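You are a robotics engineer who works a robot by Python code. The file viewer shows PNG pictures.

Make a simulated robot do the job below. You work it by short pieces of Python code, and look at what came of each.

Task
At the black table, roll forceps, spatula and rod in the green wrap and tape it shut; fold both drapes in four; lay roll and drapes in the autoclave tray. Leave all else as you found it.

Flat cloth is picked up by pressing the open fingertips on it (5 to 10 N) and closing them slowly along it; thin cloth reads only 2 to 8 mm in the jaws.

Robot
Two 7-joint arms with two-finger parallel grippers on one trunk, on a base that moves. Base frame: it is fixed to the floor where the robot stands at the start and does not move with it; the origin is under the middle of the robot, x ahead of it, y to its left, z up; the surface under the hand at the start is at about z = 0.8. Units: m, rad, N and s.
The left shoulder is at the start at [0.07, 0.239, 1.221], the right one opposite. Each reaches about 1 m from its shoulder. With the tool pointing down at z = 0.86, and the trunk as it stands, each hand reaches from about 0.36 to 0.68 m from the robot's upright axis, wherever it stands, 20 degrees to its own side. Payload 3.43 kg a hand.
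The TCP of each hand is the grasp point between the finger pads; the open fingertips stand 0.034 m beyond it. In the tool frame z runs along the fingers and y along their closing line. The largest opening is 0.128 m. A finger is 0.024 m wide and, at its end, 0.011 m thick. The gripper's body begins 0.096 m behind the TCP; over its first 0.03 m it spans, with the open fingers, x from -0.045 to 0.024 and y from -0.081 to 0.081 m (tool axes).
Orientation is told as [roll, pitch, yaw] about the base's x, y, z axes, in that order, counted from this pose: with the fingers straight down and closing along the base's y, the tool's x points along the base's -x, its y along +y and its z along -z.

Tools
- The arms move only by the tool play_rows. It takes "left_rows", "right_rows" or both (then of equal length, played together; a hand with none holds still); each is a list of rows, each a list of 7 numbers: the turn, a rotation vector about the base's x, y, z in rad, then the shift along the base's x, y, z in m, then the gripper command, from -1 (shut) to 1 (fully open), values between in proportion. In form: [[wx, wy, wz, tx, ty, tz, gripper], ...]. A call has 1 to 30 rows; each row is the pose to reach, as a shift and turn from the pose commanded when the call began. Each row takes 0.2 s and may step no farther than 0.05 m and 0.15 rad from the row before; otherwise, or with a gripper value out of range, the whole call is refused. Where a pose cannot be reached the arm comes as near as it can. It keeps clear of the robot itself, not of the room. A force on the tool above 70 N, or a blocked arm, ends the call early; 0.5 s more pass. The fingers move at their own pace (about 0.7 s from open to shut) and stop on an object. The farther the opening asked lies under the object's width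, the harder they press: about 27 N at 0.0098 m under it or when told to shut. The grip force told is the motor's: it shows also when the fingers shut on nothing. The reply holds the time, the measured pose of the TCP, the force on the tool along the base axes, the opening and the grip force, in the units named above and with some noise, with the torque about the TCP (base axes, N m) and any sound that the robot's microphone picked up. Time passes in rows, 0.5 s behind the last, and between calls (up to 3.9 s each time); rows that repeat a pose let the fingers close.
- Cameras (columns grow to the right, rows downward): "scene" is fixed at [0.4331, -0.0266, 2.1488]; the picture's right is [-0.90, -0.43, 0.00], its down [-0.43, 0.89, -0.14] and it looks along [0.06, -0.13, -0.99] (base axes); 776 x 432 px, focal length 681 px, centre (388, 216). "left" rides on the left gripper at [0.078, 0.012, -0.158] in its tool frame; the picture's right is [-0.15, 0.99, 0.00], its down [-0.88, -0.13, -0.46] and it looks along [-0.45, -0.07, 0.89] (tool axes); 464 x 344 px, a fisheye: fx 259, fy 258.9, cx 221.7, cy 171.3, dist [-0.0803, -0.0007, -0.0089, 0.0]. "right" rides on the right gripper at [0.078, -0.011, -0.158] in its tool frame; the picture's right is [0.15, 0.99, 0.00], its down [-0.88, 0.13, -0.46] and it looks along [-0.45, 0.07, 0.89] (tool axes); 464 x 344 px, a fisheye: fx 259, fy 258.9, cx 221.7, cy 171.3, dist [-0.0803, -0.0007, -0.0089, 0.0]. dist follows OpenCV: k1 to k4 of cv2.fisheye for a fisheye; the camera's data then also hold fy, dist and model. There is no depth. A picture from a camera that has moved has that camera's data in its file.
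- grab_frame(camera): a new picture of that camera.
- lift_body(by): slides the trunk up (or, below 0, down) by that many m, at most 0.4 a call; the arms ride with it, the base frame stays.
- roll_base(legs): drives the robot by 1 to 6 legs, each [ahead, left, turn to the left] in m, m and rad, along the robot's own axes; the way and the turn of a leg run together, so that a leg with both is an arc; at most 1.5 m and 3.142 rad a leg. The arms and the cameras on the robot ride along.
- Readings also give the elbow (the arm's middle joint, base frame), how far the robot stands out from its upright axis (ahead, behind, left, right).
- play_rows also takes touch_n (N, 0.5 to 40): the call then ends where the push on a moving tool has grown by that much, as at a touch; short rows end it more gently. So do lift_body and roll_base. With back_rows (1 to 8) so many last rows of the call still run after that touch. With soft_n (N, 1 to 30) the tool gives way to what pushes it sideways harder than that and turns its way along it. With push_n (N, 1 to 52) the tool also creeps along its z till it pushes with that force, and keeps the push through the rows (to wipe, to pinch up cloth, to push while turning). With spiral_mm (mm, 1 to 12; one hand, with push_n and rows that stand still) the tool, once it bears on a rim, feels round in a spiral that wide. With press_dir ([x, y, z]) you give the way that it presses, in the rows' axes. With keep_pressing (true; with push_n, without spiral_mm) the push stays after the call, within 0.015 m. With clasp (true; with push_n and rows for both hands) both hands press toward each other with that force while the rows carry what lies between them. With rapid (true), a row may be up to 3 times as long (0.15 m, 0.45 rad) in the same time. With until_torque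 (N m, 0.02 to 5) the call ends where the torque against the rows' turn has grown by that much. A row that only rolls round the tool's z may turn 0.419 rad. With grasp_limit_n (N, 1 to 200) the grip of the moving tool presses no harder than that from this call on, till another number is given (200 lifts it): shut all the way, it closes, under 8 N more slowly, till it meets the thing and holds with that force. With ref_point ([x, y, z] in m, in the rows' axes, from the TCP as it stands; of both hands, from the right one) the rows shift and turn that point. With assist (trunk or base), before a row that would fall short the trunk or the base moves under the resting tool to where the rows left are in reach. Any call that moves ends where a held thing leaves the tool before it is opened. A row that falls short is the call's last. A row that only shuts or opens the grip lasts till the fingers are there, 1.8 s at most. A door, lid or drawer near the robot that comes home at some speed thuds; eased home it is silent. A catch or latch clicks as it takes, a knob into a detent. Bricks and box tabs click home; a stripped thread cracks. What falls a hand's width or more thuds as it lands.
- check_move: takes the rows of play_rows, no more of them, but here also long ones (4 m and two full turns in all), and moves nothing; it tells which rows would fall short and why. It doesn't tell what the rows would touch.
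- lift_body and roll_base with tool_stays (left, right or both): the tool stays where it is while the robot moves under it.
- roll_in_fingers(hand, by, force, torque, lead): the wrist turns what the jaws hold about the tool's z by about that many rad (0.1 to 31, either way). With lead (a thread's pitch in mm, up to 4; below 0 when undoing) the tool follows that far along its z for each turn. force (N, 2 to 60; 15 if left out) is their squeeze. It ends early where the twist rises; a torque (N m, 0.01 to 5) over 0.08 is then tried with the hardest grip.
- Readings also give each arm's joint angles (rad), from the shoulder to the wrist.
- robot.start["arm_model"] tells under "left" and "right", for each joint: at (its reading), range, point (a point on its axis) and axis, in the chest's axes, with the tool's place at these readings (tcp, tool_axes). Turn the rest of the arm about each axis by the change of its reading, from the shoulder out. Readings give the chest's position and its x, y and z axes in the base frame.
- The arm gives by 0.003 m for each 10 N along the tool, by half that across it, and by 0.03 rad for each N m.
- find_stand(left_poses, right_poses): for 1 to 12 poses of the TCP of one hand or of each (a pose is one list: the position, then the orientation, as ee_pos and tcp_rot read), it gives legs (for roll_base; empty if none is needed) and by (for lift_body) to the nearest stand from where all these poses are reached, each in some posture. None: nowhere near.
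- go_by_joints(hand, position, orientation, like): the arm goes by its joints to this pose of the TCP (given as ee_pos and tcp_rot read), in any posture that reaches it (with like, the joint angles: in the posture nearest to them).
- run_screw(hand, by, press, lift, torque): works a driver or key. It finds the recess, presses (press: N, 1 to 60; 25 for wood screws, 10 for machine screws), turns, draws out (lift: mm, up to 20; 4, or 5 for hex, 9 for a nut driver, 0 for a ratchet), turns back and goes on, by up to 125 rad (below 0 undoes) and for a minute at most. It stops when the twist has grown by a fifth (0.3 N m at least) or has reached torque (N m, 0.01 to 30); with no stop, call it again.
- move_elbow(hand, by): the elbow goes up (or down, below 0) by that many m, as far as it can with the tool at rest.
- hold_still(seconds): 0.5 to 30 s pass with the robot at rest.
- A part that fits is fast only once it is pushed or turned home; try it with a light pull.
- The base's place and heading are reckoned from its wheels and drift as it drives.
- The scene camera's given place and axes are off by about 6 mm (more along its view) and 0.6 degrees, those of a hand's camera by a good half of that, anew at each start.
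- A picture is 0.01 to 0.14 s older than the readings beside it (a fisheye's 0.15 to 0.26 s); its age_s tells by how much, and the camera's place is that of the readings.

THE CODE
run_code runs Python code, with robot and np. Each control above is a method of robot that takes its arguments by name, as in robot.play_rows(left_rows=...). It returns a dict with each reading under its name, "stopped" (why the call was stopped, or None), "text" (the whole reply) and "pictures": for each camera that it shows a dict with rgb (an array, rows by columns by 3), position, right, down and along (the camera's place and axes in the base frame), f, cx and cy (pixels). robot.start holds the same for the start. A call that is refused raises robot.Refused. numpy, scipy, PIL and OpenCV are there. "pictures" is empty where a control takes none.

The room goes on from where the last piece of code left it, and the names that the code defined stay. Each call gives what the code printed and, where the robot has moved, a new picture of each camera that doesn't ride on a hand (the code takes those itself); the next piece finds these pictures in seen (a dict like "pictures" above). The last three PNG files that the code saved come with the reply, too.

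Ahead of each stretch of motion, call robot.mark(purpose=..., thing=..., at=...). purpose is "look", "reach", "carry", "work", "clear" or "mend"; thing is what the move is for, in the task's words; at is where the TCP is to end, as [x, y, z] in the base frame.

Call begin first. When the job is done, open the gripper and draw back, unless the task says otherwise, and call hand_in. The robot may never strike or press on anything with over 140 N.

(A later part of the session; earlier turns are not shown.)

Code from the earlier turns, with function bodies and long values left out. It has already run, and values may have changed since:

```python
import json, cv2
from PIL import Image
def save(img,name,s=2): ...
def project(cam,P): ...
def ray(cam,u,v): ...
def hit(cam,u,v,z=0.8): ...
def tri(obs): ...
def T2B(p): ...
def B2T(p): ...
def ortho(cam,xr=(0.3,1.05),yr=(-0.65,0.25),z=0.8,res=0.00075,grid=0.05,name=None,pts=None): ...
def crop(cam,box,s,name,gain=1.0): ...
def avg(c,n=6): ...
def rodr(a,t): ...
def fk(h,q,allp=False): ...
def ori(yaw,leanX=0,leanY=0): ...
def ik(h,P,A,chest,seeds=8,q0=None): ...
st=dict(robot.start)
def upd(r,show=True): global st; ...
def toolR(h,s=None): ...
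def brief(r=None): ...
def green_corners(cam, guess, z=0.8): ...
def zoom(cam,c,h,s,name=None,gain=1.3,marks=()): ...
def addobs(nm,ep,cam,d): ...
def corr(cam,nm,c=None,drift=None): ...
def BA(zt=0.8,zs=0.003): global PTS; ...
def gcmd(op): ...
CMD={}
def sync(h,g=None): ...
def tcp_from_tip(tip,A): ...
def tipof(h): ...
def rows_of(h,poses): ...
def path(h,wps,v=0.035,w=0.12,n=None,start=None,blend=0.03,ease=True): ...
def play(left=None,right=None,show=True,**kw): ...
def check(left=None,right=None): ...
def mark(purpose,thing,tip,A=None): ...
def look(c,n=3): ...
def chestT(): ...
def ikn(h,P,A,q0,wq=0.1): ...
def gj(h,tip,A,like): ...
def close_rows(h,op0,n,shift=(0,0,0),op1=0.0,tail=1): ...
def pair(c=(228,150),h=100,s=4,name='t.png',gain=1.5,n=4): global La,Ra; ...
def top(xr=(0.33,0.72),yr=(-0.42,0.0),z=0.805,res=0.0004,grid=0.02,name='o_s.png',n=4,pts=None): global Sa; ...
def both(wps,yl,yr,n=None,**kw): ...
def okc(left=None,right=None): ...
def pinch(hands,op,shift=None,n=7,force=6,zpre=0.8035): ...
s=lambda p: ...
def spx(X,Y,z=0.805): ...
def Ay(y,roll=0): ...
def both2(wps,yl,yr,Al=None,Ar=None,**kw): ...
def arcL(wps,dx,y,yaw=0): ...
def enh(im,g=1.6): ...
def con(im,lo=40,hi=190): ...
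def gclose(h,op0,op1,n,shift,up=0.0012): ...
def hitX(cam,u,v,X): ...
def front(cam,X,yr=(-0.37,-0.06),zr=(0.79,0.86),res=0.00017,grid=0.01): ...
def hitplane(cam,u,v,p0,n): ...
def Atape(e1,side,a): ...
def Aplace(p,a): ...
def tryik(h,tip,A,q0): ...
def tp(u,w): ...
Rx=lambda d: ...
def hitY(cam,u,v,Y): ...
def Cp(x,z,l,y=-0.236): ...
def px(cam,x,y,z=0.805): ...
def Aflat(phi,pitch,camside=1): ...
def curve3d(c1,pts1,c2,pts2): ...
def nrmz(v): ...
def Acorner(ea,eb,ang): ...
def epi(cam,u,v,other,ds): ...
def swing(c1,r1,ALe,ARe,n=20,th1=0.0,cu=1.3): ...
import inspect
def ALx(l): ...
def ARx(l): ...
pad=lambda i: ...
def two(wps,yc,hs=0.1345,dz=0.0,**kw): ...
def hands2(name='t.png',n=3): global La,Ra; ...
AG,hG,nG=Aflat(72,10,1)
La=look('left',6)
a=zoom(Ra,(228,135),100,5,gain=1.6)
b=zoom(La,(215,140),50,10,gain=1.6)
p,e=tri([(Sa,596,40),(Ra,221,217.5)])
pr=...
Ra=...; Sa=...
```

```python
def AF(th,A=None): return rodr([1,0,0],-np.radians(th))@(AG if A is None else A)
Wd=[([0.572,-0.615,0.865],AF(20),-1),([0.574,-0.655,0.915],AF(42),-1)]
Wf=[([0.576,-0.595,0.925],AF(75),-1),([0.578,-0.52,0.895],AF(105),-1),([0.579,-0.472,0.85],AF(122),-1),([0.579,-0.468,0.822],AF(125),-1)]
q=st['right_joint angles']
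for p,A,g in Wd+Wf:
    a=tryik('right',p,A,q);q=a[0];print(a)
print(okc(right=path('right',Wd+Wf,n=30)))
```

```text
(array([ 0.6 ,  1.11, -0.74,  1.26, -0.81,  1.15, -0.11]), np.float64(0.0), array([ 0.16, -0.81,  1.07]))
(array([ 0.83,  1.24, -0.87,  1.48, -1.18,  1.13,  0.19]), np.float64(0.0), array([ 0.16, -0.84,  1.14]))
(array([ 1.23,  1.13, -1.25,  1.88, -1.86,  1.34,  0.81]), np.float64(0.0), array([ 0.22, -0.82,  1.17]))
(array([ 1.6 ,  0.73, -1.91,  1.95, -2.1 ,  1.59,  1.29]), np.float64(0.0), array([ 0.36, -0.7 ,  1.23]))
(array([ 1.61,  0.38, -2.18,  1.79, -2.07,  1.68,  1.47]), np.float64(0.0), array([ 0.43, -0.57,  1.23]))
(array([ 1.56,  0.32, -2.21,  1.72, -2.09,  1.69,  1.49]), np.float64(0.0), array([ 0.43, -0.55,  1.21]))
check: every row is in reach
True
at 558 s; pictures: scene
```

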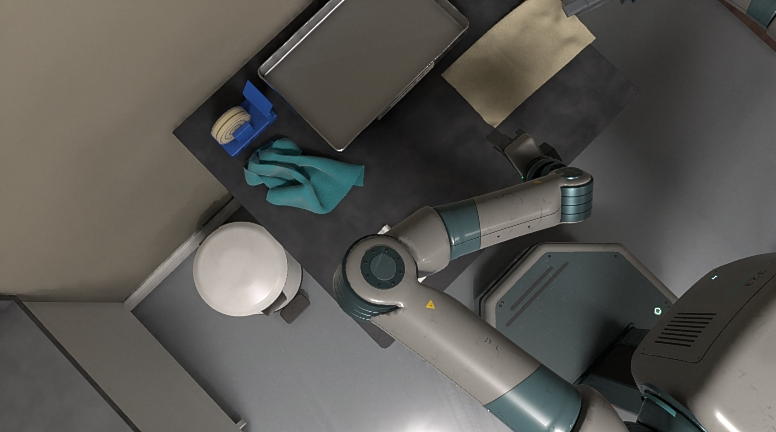

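```python
Sa=look('scene',10)
im=ortho(Sa,(0.57,0.84),(-0.08,0.19),0.808,0.00025,grid=0.02)
Image.fromarray(con(im,5,150)).save('o_s.png')
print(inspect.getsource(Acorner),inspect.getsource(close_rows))
```

```text
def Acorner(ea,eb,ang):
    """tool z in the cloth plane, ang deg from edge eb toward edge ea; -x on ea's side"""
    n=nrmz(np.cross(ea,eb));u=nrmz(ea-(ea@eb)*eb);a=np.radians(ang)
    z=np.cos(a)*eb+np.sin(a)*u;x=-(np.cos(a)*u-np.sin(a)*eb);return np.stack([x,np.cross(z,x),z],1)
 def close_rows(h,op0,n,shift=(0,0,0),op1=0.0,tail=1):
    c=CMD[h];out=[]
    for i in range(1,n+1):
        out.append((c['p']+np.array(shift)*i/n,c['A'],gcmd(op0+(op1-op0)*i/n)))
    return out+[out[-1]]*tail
at 558 s; pictures: o_s.png
```

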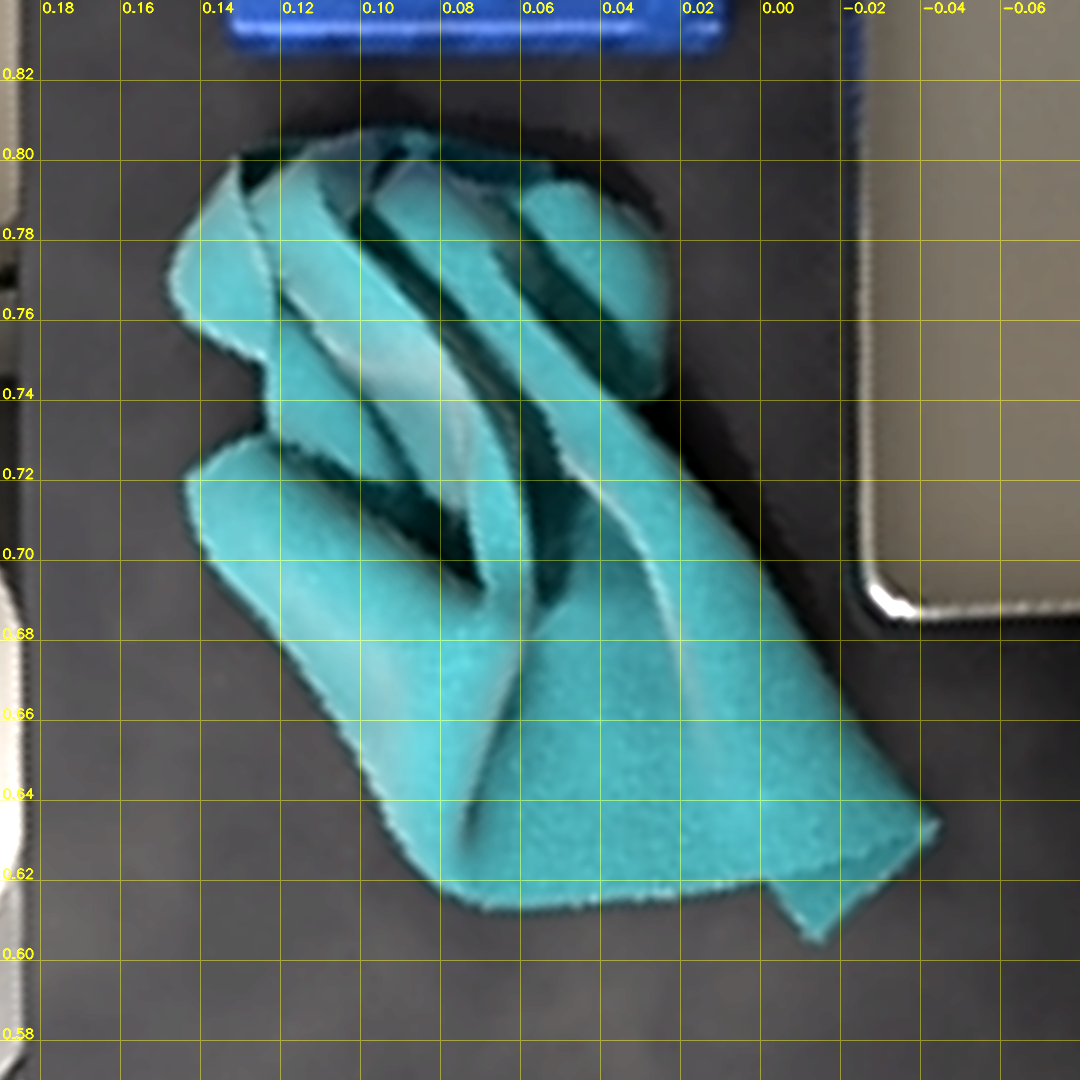

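```python
mark('work','beige drape',Wd[-1][0],Wd[-1][1])
c=CMD['right']
play(right=[(c['p']+[0,0,-0.002],c['A'],-1)],show=False)
print(st['right_opening'],st['right_gripper_force'])
pr=path('right',Wd,n=15,blend=0.02)
AT=ori(-90,-25,0)
pl=path('left',[([0.555,-0.01,0.90],AT,gcmd(0.03))],n=15)
if okc(pl,pr):
    play(pl,pr)
    top((0.40,0.76),(-0.70,-0.24),z=0.805,res=0.0004);hands2()
```

```text
0.0027 27.2
check: every row is in reach
L T [ 0.5402 -0.0092  0.9306] z [ 0.42  0.   -0.91] x [-0.  1.  0.] F [-1.2 -0.1  1. ] op 0.0293 g 0.2 q [ 1.75  0.7  -2.07  2.14  1.   -1.15  0.04] elb [0.36 0.29 1.28]
R T [ 0.5631 -0.6747  0.9402] z [ 0.31  0.58 -0.75] x [ 0.95 -0.23  0.21] F [ 0.5  0.8 -1.1] op 0.0027 g 26.7 q [ 0.77  1.24 -0.78  1.5  -1.2   1.15  0.2 ] elb [ 0.15 -0.84  1.13]
t 562.8 chest [-0.05  -0.204  1.232]
at 563 s; pictures: scene, o_s.png, t.png
```

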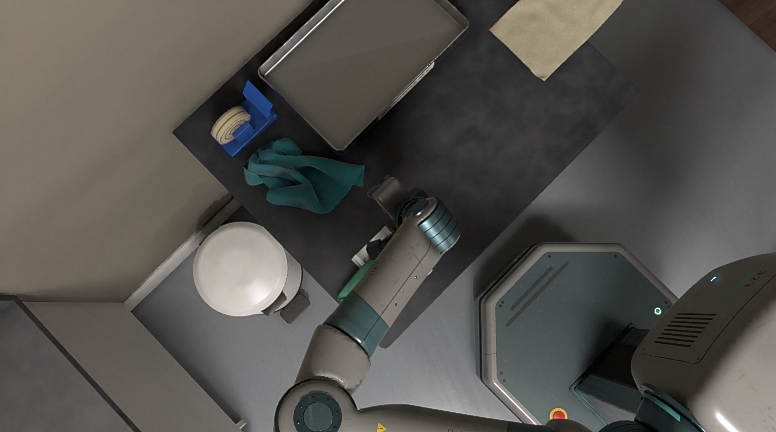

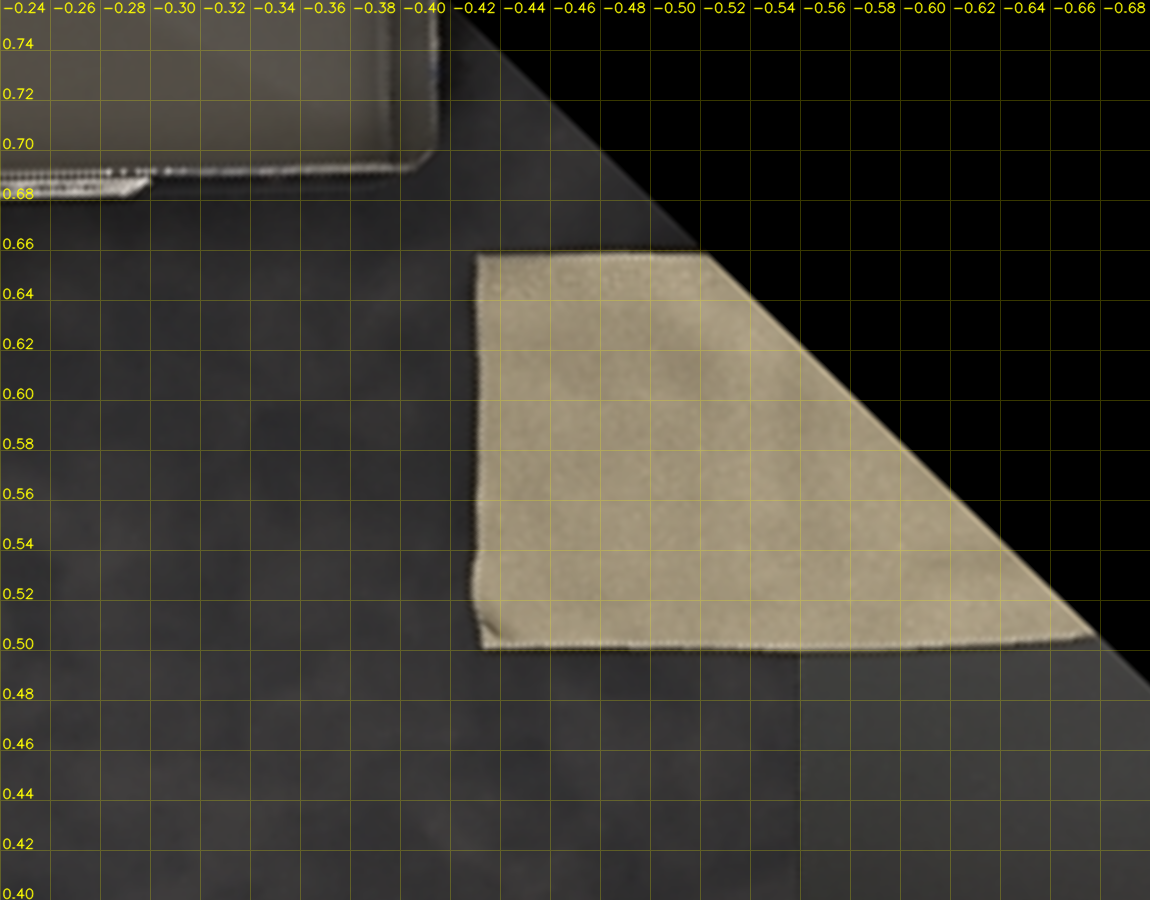

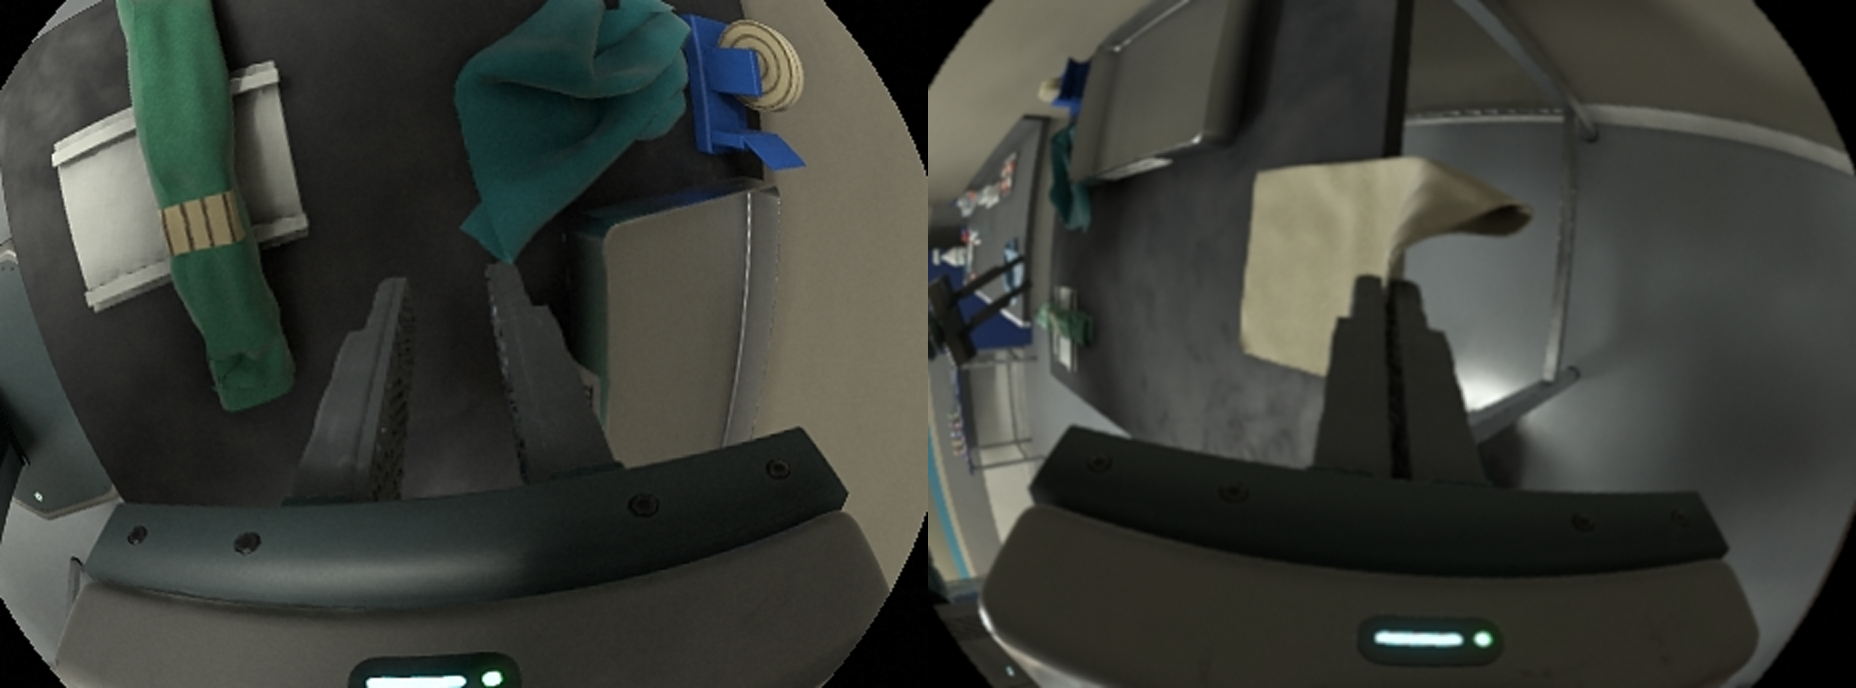

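```python
pr0=path('right',[([0.574,-0.670,0.915],AF(48),-1)],n=3,ease=False)
pr=pr0+path('right',[([0.575,-0.60,0.925],AF(78),-1),([0.576,-0.535,0.895],AF(105),-1),([0.577,-0.50,0.868],AF(118),-1)],n=18,start=dict(p=pr0[-1][0],A=pr0[-1][1],g=-1),blend=0.02)
mark('work','beige drape',[0.577,-0.468,0.825],AF(125))
if okc(right=pr):
    play(right=pr)
    top((0.40,0.76),(-0.70,-0.24),z=0.805,res=0.0004);hands2()
```

```text
check: every row is in reach
L T [ 0.5405 -0.0085  0.9308] z [ 0.42  0.   -0.91] x [-0.  1.  0.] F [-1.5  0.3  1. ] op 0.0293 g 0.1 q [ 1.76  0.69 -2.08  2.14  1.   -1.14  0.05] elb [0.36 0.29 1.28]
R T [ 0.5661 -0.4796  0.8929] z [ 0.3  -0.59 -0.75] x [0.95 0.15 0.27] F [-0.3  0.3 -0.9] op 0.0027 g 26.8 q [ 1.35  0.6  -1.71  1.88 -2.32  1.93  1.24] elb [ 0.38 -0.65  1.14]
t 567.7 chest [-0.049 -0.202  1.231]
at 568 s; pictures: scene, o_s.png, t.png
```

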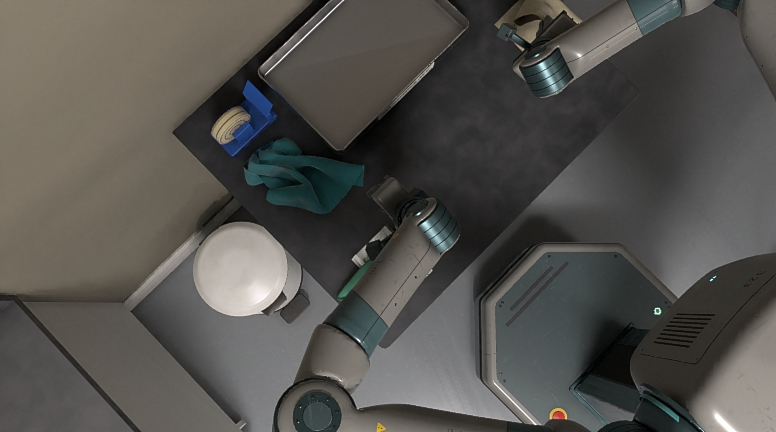

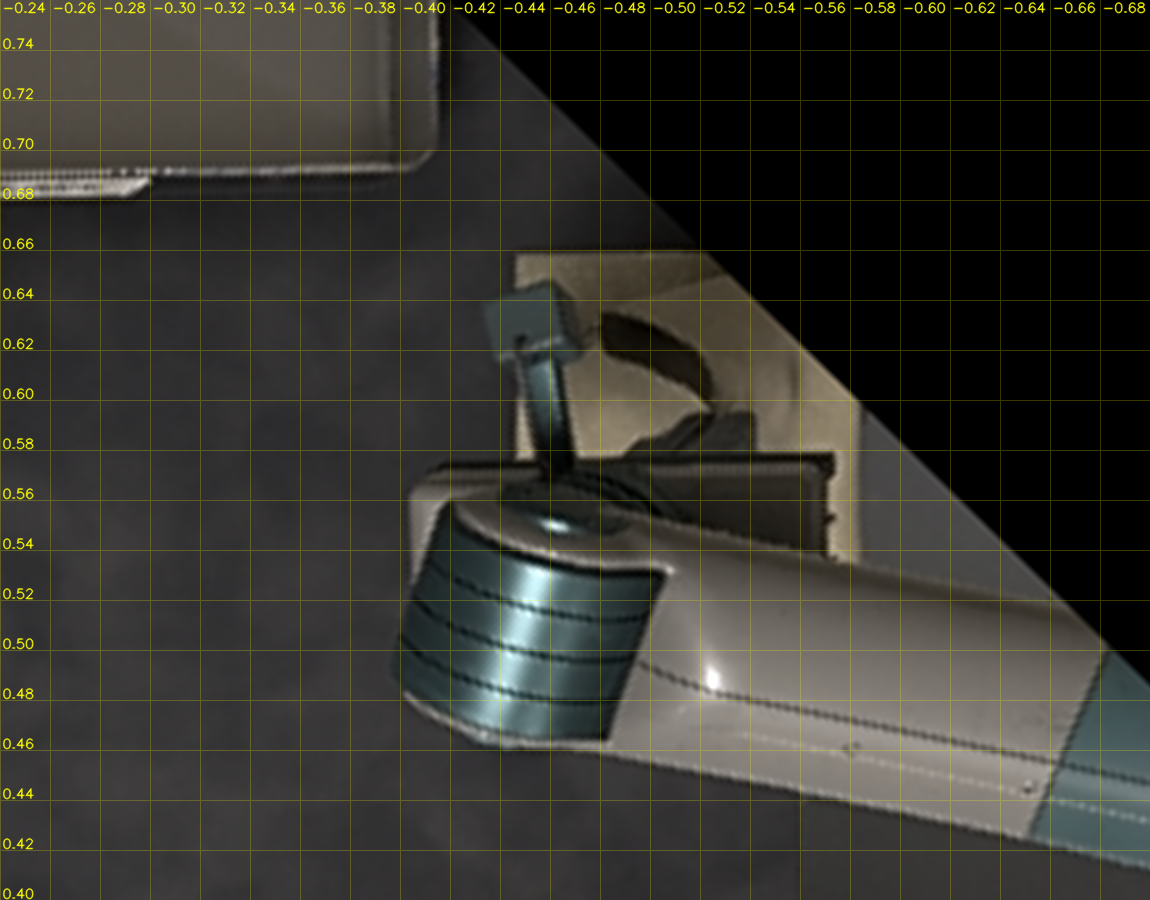

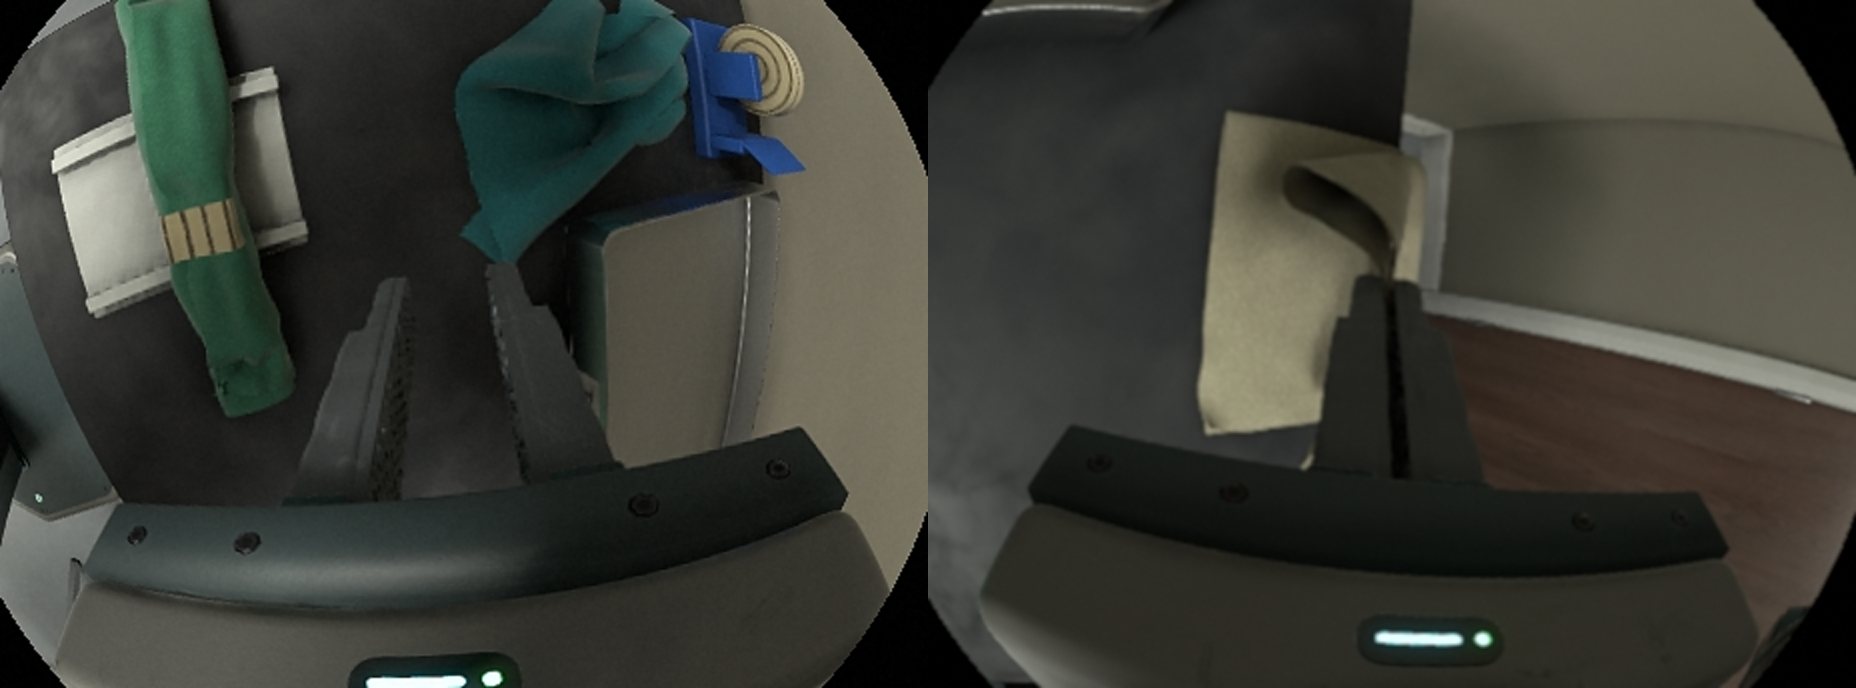

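```python
pr=path('right',[([0.577,-0.474,0.851],AF(124),-1),([0.577,-0.470,0.825],AF(126),-1)],n=8,blend=0.008)
if okc(right=pr):
    play(right=pr)
    top((0.44,0.72),(-0.64,-0.36),z=0.808,res=0.0003);Ra=look('right',4)
    Image.fromarray(np.hstack([zoom(Ra,(228,135),110,4,gain=1.4)[:880],ortho(Ra,(0.46,0.70),(-0.62,-0.40),0.808,0.24/880,grid=0.02)[:880]])).save('t.png')
```

```text
check: every row is in reach
L T [ 0.5405 -0.008   0.9306] z [ 0.42  0.   -0.91] x [-0.  1.  0.] F [-1.2  0.5  1. ] op 0.0293 g 0.0 q [ 1.76  0.69 -2.08  2.14  1.   -1.14  0.05] elb [0.36 0.29 1.28]
R T [ 0.5662 -0.4463  0.8478] z [ 0.31 -0.69 -0.66] x [0.95 0.18 0.25] F [-0.5  0.3 -0.4] op 0.0027 g 26.6 q [ 1.44  0.39 -2.03  1.74 -2.22  1.84  1.41] elb [ 0.42 -0.57  1.17]
t 570.7 chest [-0.049 -0.202  1.232]
at 571 s; pictures: scene, o_s.png, t.png
```

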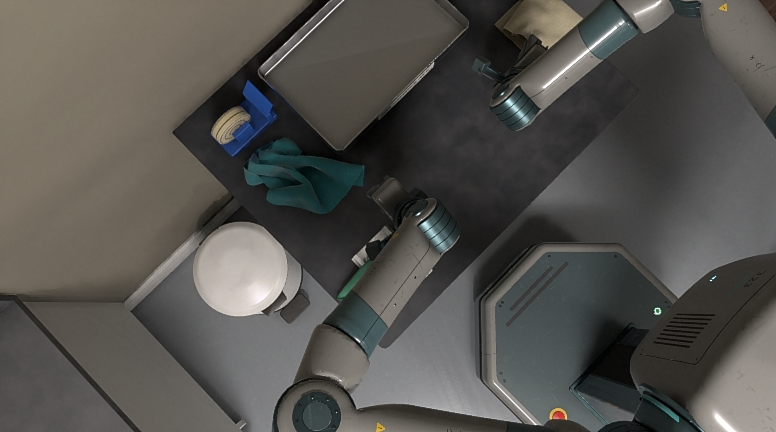

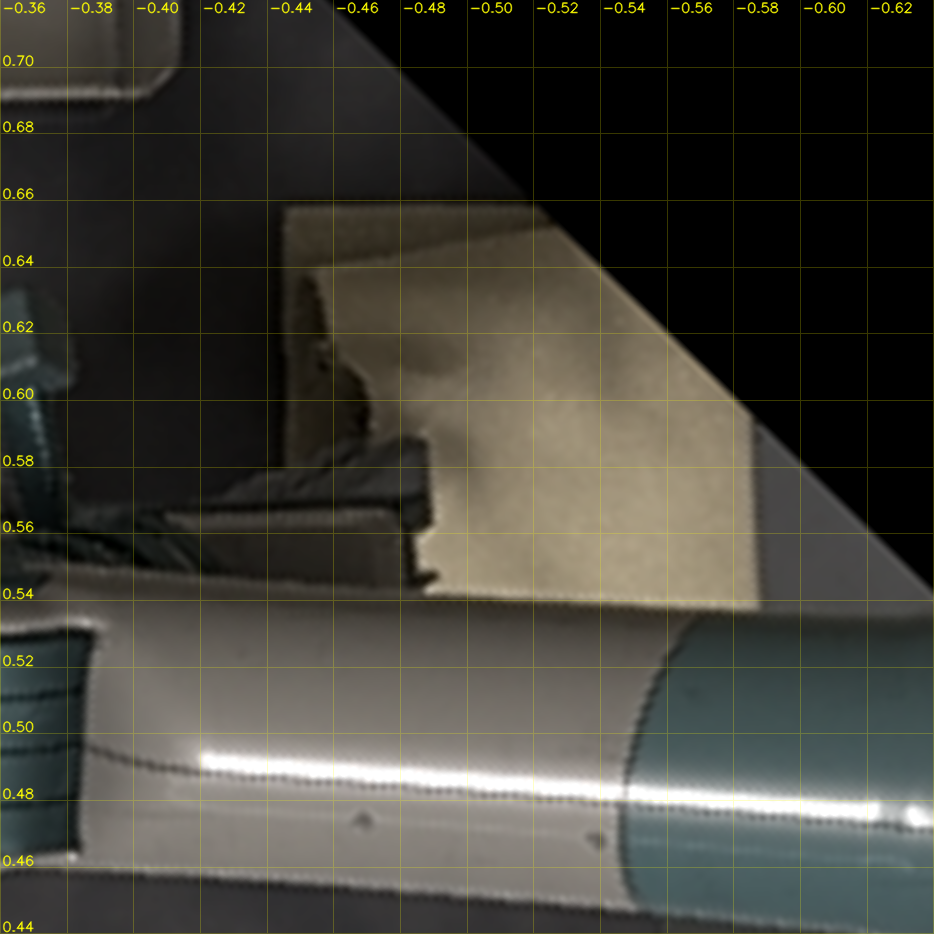

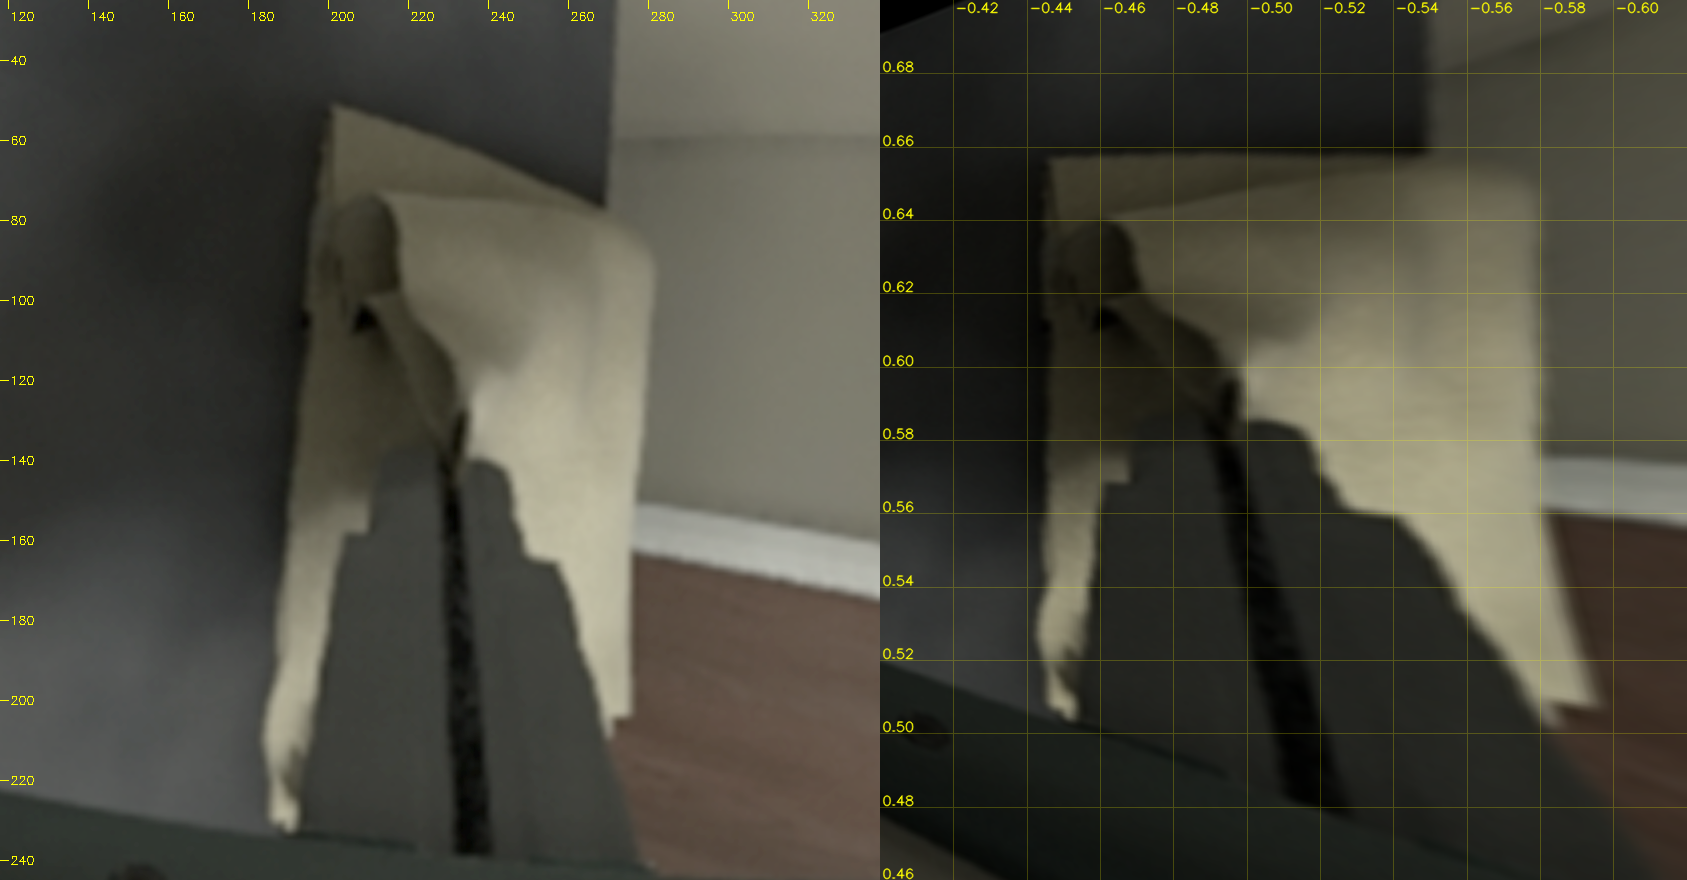

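```python
A=AF(126);g1=gcmd(0.016)
t1=np.array([0.588,-0.468,0.826])
pr=path('right',[(t1,A,-1)],n=3,ease=False)
play(right=pr,show=False)
mark('clear','beige drape',[0.53,-0.37,0.93],AF(100))
c=CMD['right'];pr=[(c['p']+[0,0,0.001*i],A,g1) for i in (1,2,3)]
pr+=path('right',[(t1-0.05*A[:,2]+[0,0,0.003],A,g1),([0.53,-0.37,0.93],AF(100),g1)],v=0.018,start=dict(p=pr[-1][0],A=A,g=g1),blend=0.012)
if okc(right=pr):
    play(right=pr)
    top((0.44,0.72),(-0.64,-0.36),z=0.808,res=0.0003);Ra=look('right',4)
    Image.fromarray(np.hstack([cv2.resize(Ra['rgb'],None,fx=2.2,fy=2.2,interpolation=cv2.INTER_CUBIC)[:750],ortho(Ra,(0.46,0.70),(-0.62,-0.40),0.808,0.24/750,grid=0.02)[:750]])).save('t.png')
```

```text
check: every row is in reach
L T [ 0.5405 -0.008   0.9306] z [ 0.42  0.   -0.91] x [-0.  1.  0.] F [-1.3  0.6  0.9] op 0.0293 g 0.0 q [ 1.76  0.69 -2.08  2.14  1.   -1.14  0.05] elb [0.36 0.29 1.28]
R T [ 0.5198 -0.3588  0.9604] z [ 0.3  -0.33 -0.89] x [0.95 0.05 0.3 ] F [-0.2  0.2 -1.1] op 0.0156 g 0.1 q [ 1.65  0.48 -1.84  2.05 -1.93  1.68  1.6 ] elb [ 0.41 -0.61  1.26]
t 574.8 chest [-0.049 -0.202  1.232]
at 575 s; pictures: scene, o_s.png, t.png
```

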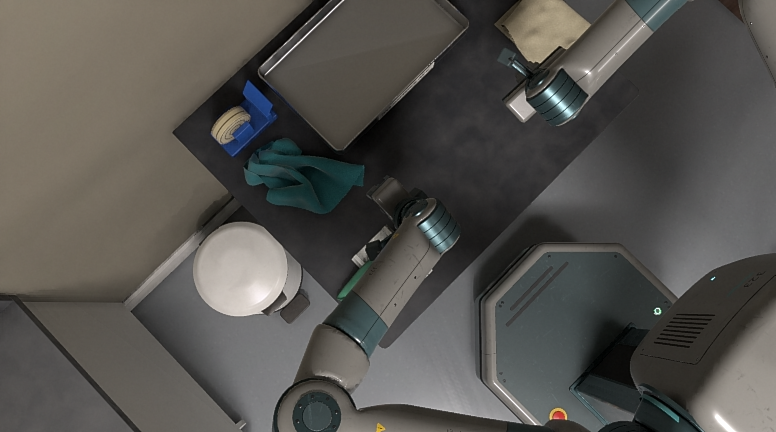

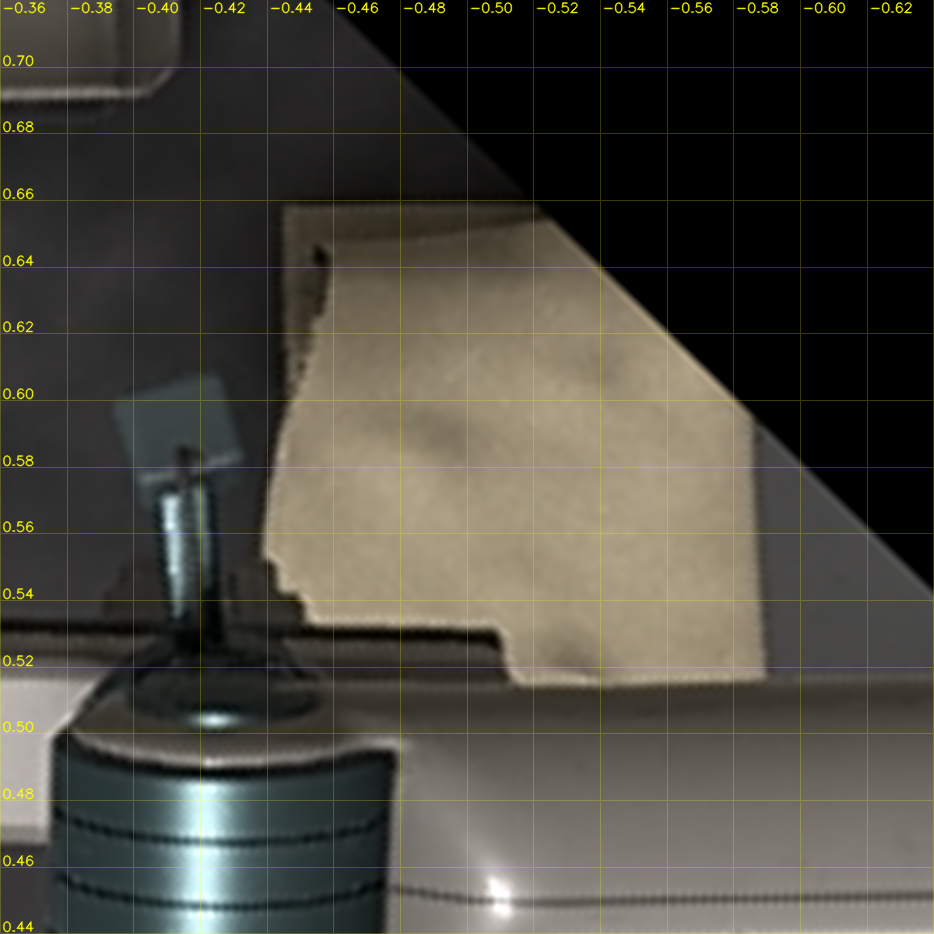

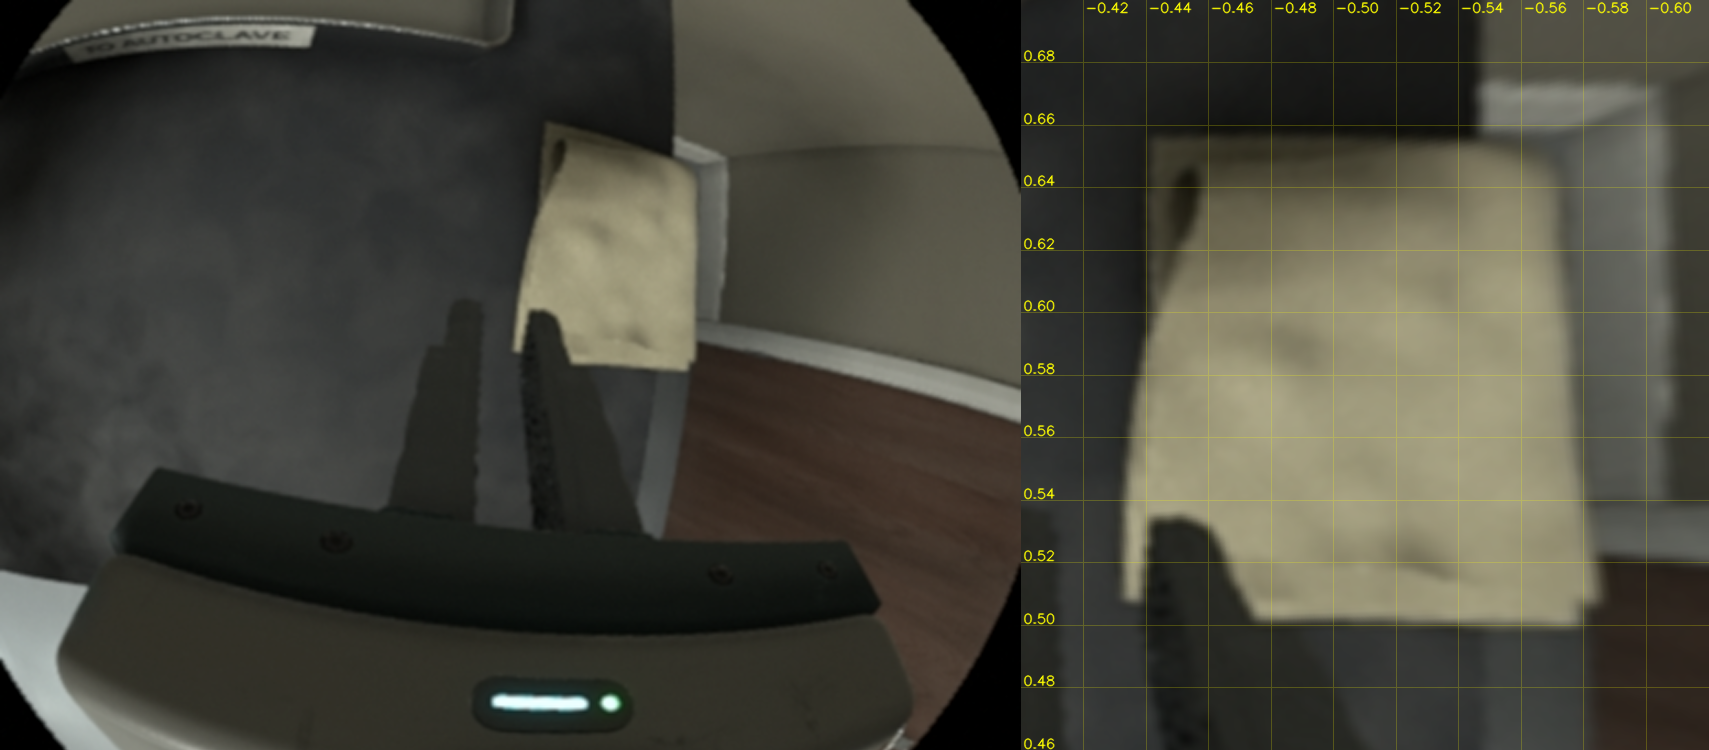

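```python
La=look('left',8);Sa=look('scene',8)
Image.fromarray(con(zoom(La,(285,70),75,8,gain=1.0),5,130)).save('t.png')
Image.fromarray(con(zoom(Sa,(305,178),70,8,gain=1.0),5,150)).save('s.png')
```

```text
at 575 s; pictures: t.png, s.png
```

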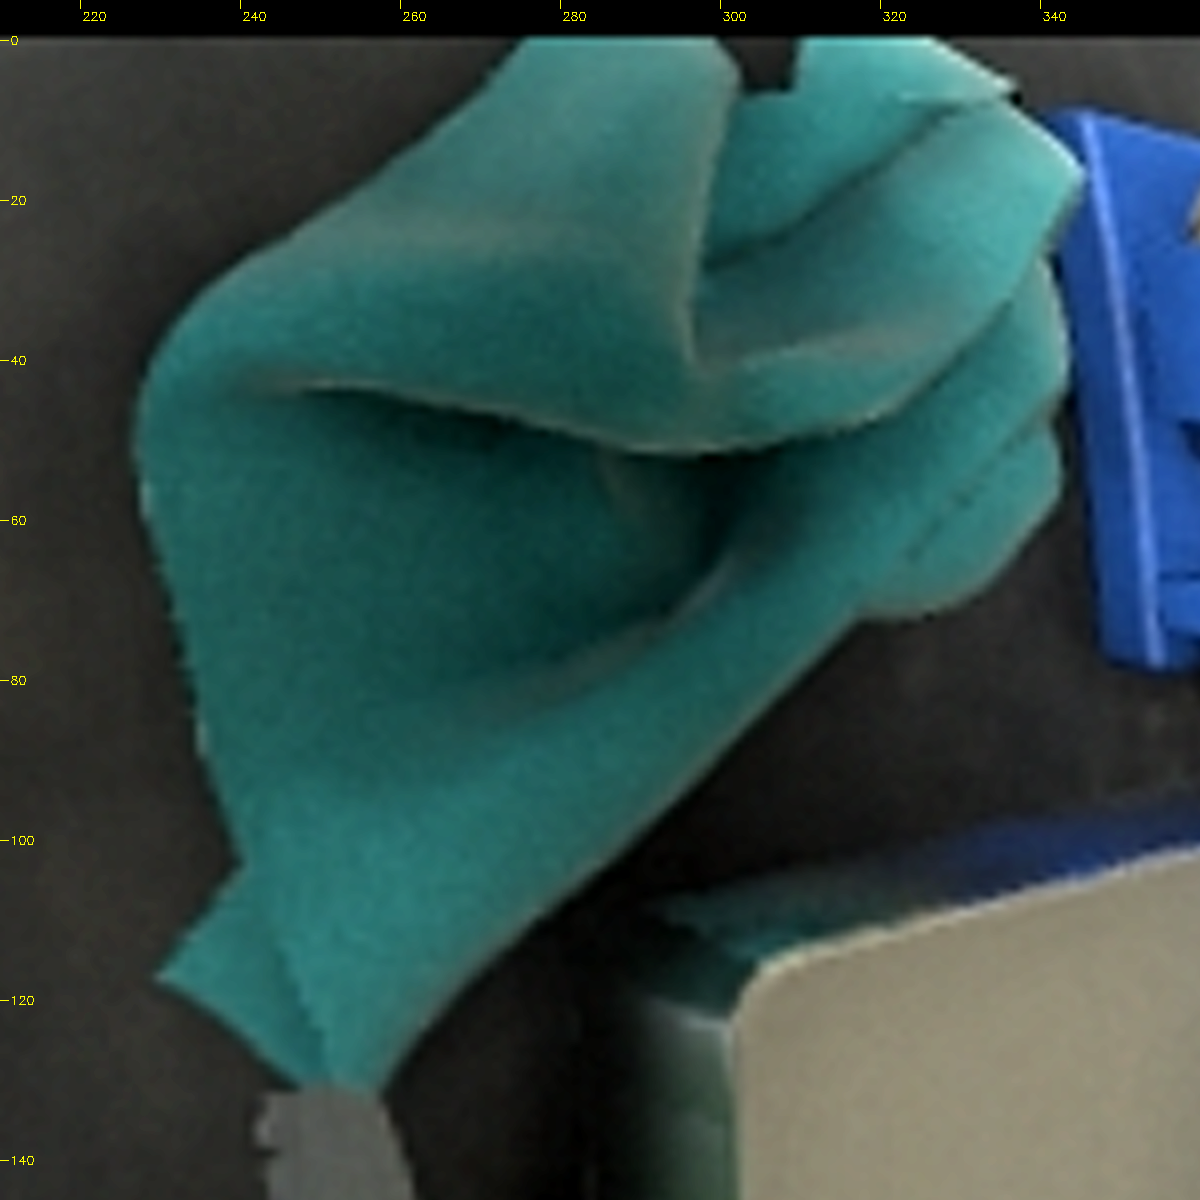

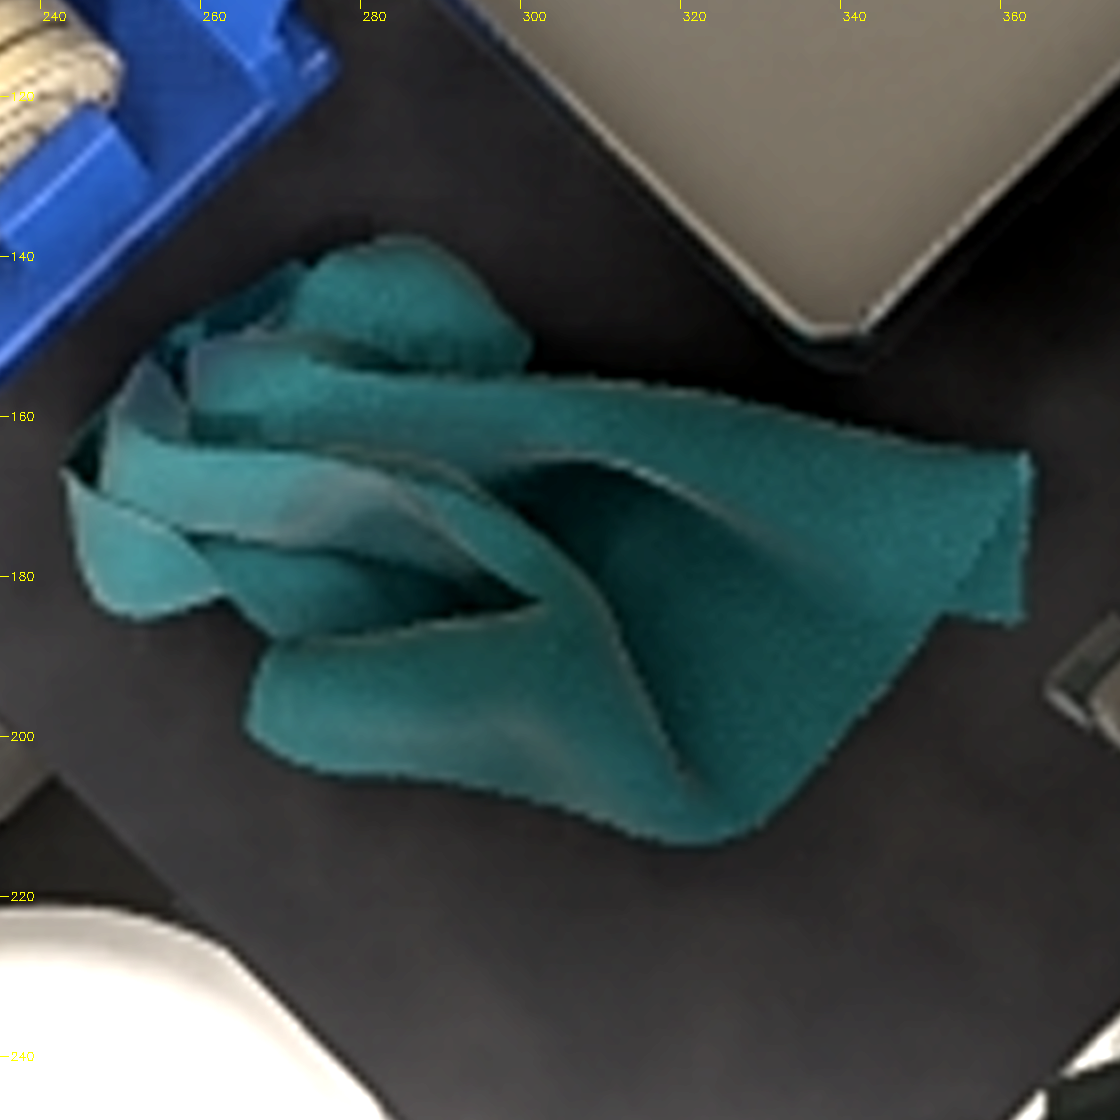

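```python
p,e=tri([(Sa,363,186),(La,229.5,117)]);print('corner',B2T(p),e)
p,e=tri([(Sa,243,166),(La,337,6)]);print('far point',B2T(p),e)
print(curve3d(Sa,[(362,168),(358,176),(353,185),(347,193),(340,200),(332,209),(322,213)],La,[(251,129),(246,116),(240,103),(235,88),(231,70),(227,52),(228,43),(235,32)]))
print(curve3d(Sa,[(363,175),(363,186),(358,185.3),(353,185)],La,[(247,130),(229.5,117),(240,103)]))
print(curve3d(Sa,[(355,164),(345,162),(330,158),(315,156),(301,154.5)],La,[(258,130),(264,122),(280,108),(300,88),(317,72)]))
for u,v in[(363,186),(363.5,164.5),(353,185)]: print(B2T(hit(Sa,u,v,0.802)))
print(B2T(hit(La,229.5,117,0.802)))
```

```text
corner [ 0.60450626 -0.01393643  0.80277019] [array([-0.3,  0.1]), array([-0.2,  0.4])]
far point [0.79582114 0.13119358 0.82650984] [array([-0.3,  0.6]), array([0.3, 0.8])]
[[ 0.6335 -0.0383  0.798   0.8   ]
 [ 0.625  -0.0208  0.8086  0.    ]
 [ 0.6188 -0.0009  0.8091  0.1   ]
 [ 0.616   0.0187  0.8057  0.    ]
 [ 0.6163  0.0383  0.8017  0.1   ]
 [ 0.6143  0.0626  0.8023  0.    ]
 [ 0.622   0.0825  0.8054  0.1   ]]
[[ 0.6196 -0.0297  0.8071  0.    ]
 [ 0.6022 -0.013   0.8167  0.    ]
 [ 0.6127 -0.0084  0.8003  0.    ]
 [ 0.62   -0.0016  0.8011  0.    ]]
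[[ 0.6479 -0.0343  0.8025  0.    ]
 [ 0.6643 -0.0223  0.8066  0.    ]
 [ 0.6909 -0.0063  0.8086  0.    ]
 [ 0.7129  0.0131  0.8179  0.1   ]
 [ 0.7332  0.0297  0.8233  1.3   ]]
[ 0.60431461 -0.01448836  0.802     ]
[ 0.63522486 -0.04600402  0.802     ]
[ 0.61988717 -0.00152279  0.802     ]
[ 0.60515202 -0.01368991  0.802     ]
at 575 s; pictures: none, as the robot has not moved
```

```python
q=st['right_joint angles']
for yaw in (90,70,110):
  for lx,ly in((0,0),(0,-10),(-10,-10),(0,-20),(-5,-15)):
    print(yaw,lx,ly,tryik('right',[0.618,-0.014,0.802],ori(yaw,lx,ly),[1.65,0.2,-1.84,1.2,1.5,-1.2,0]),tryik('right',[0.618,-0.014,0.802],ori(yaw,lx,ly),q)[:2])
```

```text
90 0 0 (array([ 1.33, -0.34, -1.62,  0.58,  1.42, -1.4 , -0.62]), np.float64(0.0), array([ 0.4 , -0.26,  1.14])) (array([ 1.32, -0.34, -1.6 ,  0.58, -1.74,  1.4 ,  2.52]), np.float64(0.0))
90 0 -10 (array([ 1.32, -0.18, -1.6 ,  0.83,  1.47, -1.26, -0.56]), np.float64(0.0), array([ 0.42, -0.33,  1.13])) (array([ 1.3 , -0.18, -1.56,  0.83, -1.72,  1.29,  2.58]), np.float64(0.0))
90 -10 -10 (array([ 1.31, -0.1 , -1.64,  1.08,  1.26, -1.19, -0.34]), np.float64(0.0), array([ 0.43, -0.36,  1.12])) (array([ 1.2 , -0.1 , -1.42,  1.08, -2.08,  1.32,  2.74]), np.float64(0.0))
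90 0 -20 (array([ 1.28, -0.05, -1.56,  0.97,  1.5 , -1.13, -0.57]), np.float64(0.0), array([ 0.43, -0.38,  1.11])) (array([ 1.25, -0.06, -1.49,  0.97, -1.7 ,  1.17,  2.57]), np.float64(0.0))
90 -5 -15 (array([ 1.3 , -0.07, -1.6 ,  1.04,  1.38, -1.15, -0.45]), np.float64(0.0), array([ 0.43, -0.37,  1.12])) (array([ 1.22, -0.08, -1.45,  1.04, -1.9 ,  1.24,  2.66]), np.float64(0.0))
70 0 0 (array([ 1.33, -0.34, -1.62,  0.58,  1.42, -1.4 , -0.27]), np.float64(0.0), array([ 0.4 , -0.26,  1.14])) (array([ 1.31, -0.34, -1.56,  0.58, -1.79,  1.42,  2.86]), np.float64(0.0))
70 0 -10 (array([ 1.32, -0.18, -1.6 ,  0.83,  1.47, -1.26, -0.21]), np.float64(0.0), array([ 0.42, -0.33,  1.13])) (array([ 1.26, -0.18, -1.45,  0.83, -1.82,  1.34,  2.92]), np.float64(0.0))
70 -10 -10 (array([ 1.31, -0.1 , -1.63,  1.08,  1.25, -1.19,  0.01]), np.float64(0.0), array([ 0.43, -0.36,  1.12])) (array([ 1.07, -0.14, -1.18,  1.08, -2.3 ,  1.46,  2.99]), np.float64(0.0))
70 0 -20 (array([ 1.28, -0.05, -1.56,  0.97,  1.5 , -1.13, -0.22]), np.float64(0.0), array([ 0.43, -0.38,  1.11])) (array([ 1.16, -0.07, -1.3 ,  0.97, -1.88,  1.28,  2.89]), np.float64(0.0))
70 -5 -15 (array([ 1.3 , -0.07, -1.6 ,  1.04,  1.38, -1.15, -0.1 ]), np.float64(0.0), array([ 0.43, -0.37,  1.12])) (array([ 1.1 , -0.11, -1.19,  1.04, -2.13,  1.39,  2.94]), np.float64(0.0))
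110 0 0 (array([ 1.33, -0.34, -1.62,  0.58,  1.42, -1.39, -0.97]), np.float64(0.0), array([ 0.4 , -0.26,  1.14])) (array([ 1.33, -0.34, -1.62,  0.58, -1.73,  1.4 ,  2.17]), np.float64(0.0))
110 0 -10 (array([ 1.32, -0.18, -1.6 ,  0.83,  1.47, -1.26, -0.91]), np.float64(0.0), array([ 0.42, -0.33,  1.13])) (array([ 1.31, -0.18, -1.58,  0.83, -1.69,  1.27,  2.23]), np.float64(0.0))
110 -10 -10 (array([ 1.32, -0.1 , -1.65,  1.08,  1.26, -1.19, -0.69]), np.float64(0.0), array([ 0.43, -0.36,  1.12])) (array([ 1.27, -0.1 , -1.56,  1.08, -1.95,  1.24,  2.43]), np.float64(0.0))
110 0 -20 (array([ 1.28, -0.06, -1.56,  0.97,  1.5 , -1.13, -0.92]), np.float64(0.0), array([ 0.43, -0.38,  1.11])) (array([ 1.27, -0.06, -1.53,  0.97, -1.67,  1.15,  2.22]), np.float64(0.0))
110 -5 -15 (array([ 1.3 , -0.07, -1.61,  1.04,  1.38, -1.15, -0.8 ]), np.float64(0.0), array([ 0.43, -0.37,  1.12])) (array([ 1.27, -0.07, -1.55,  1.04, -1.81,  1.18,  2.33]), np.float64(0.0))
at 575 s; pictures: none, as the robot has not moved
```

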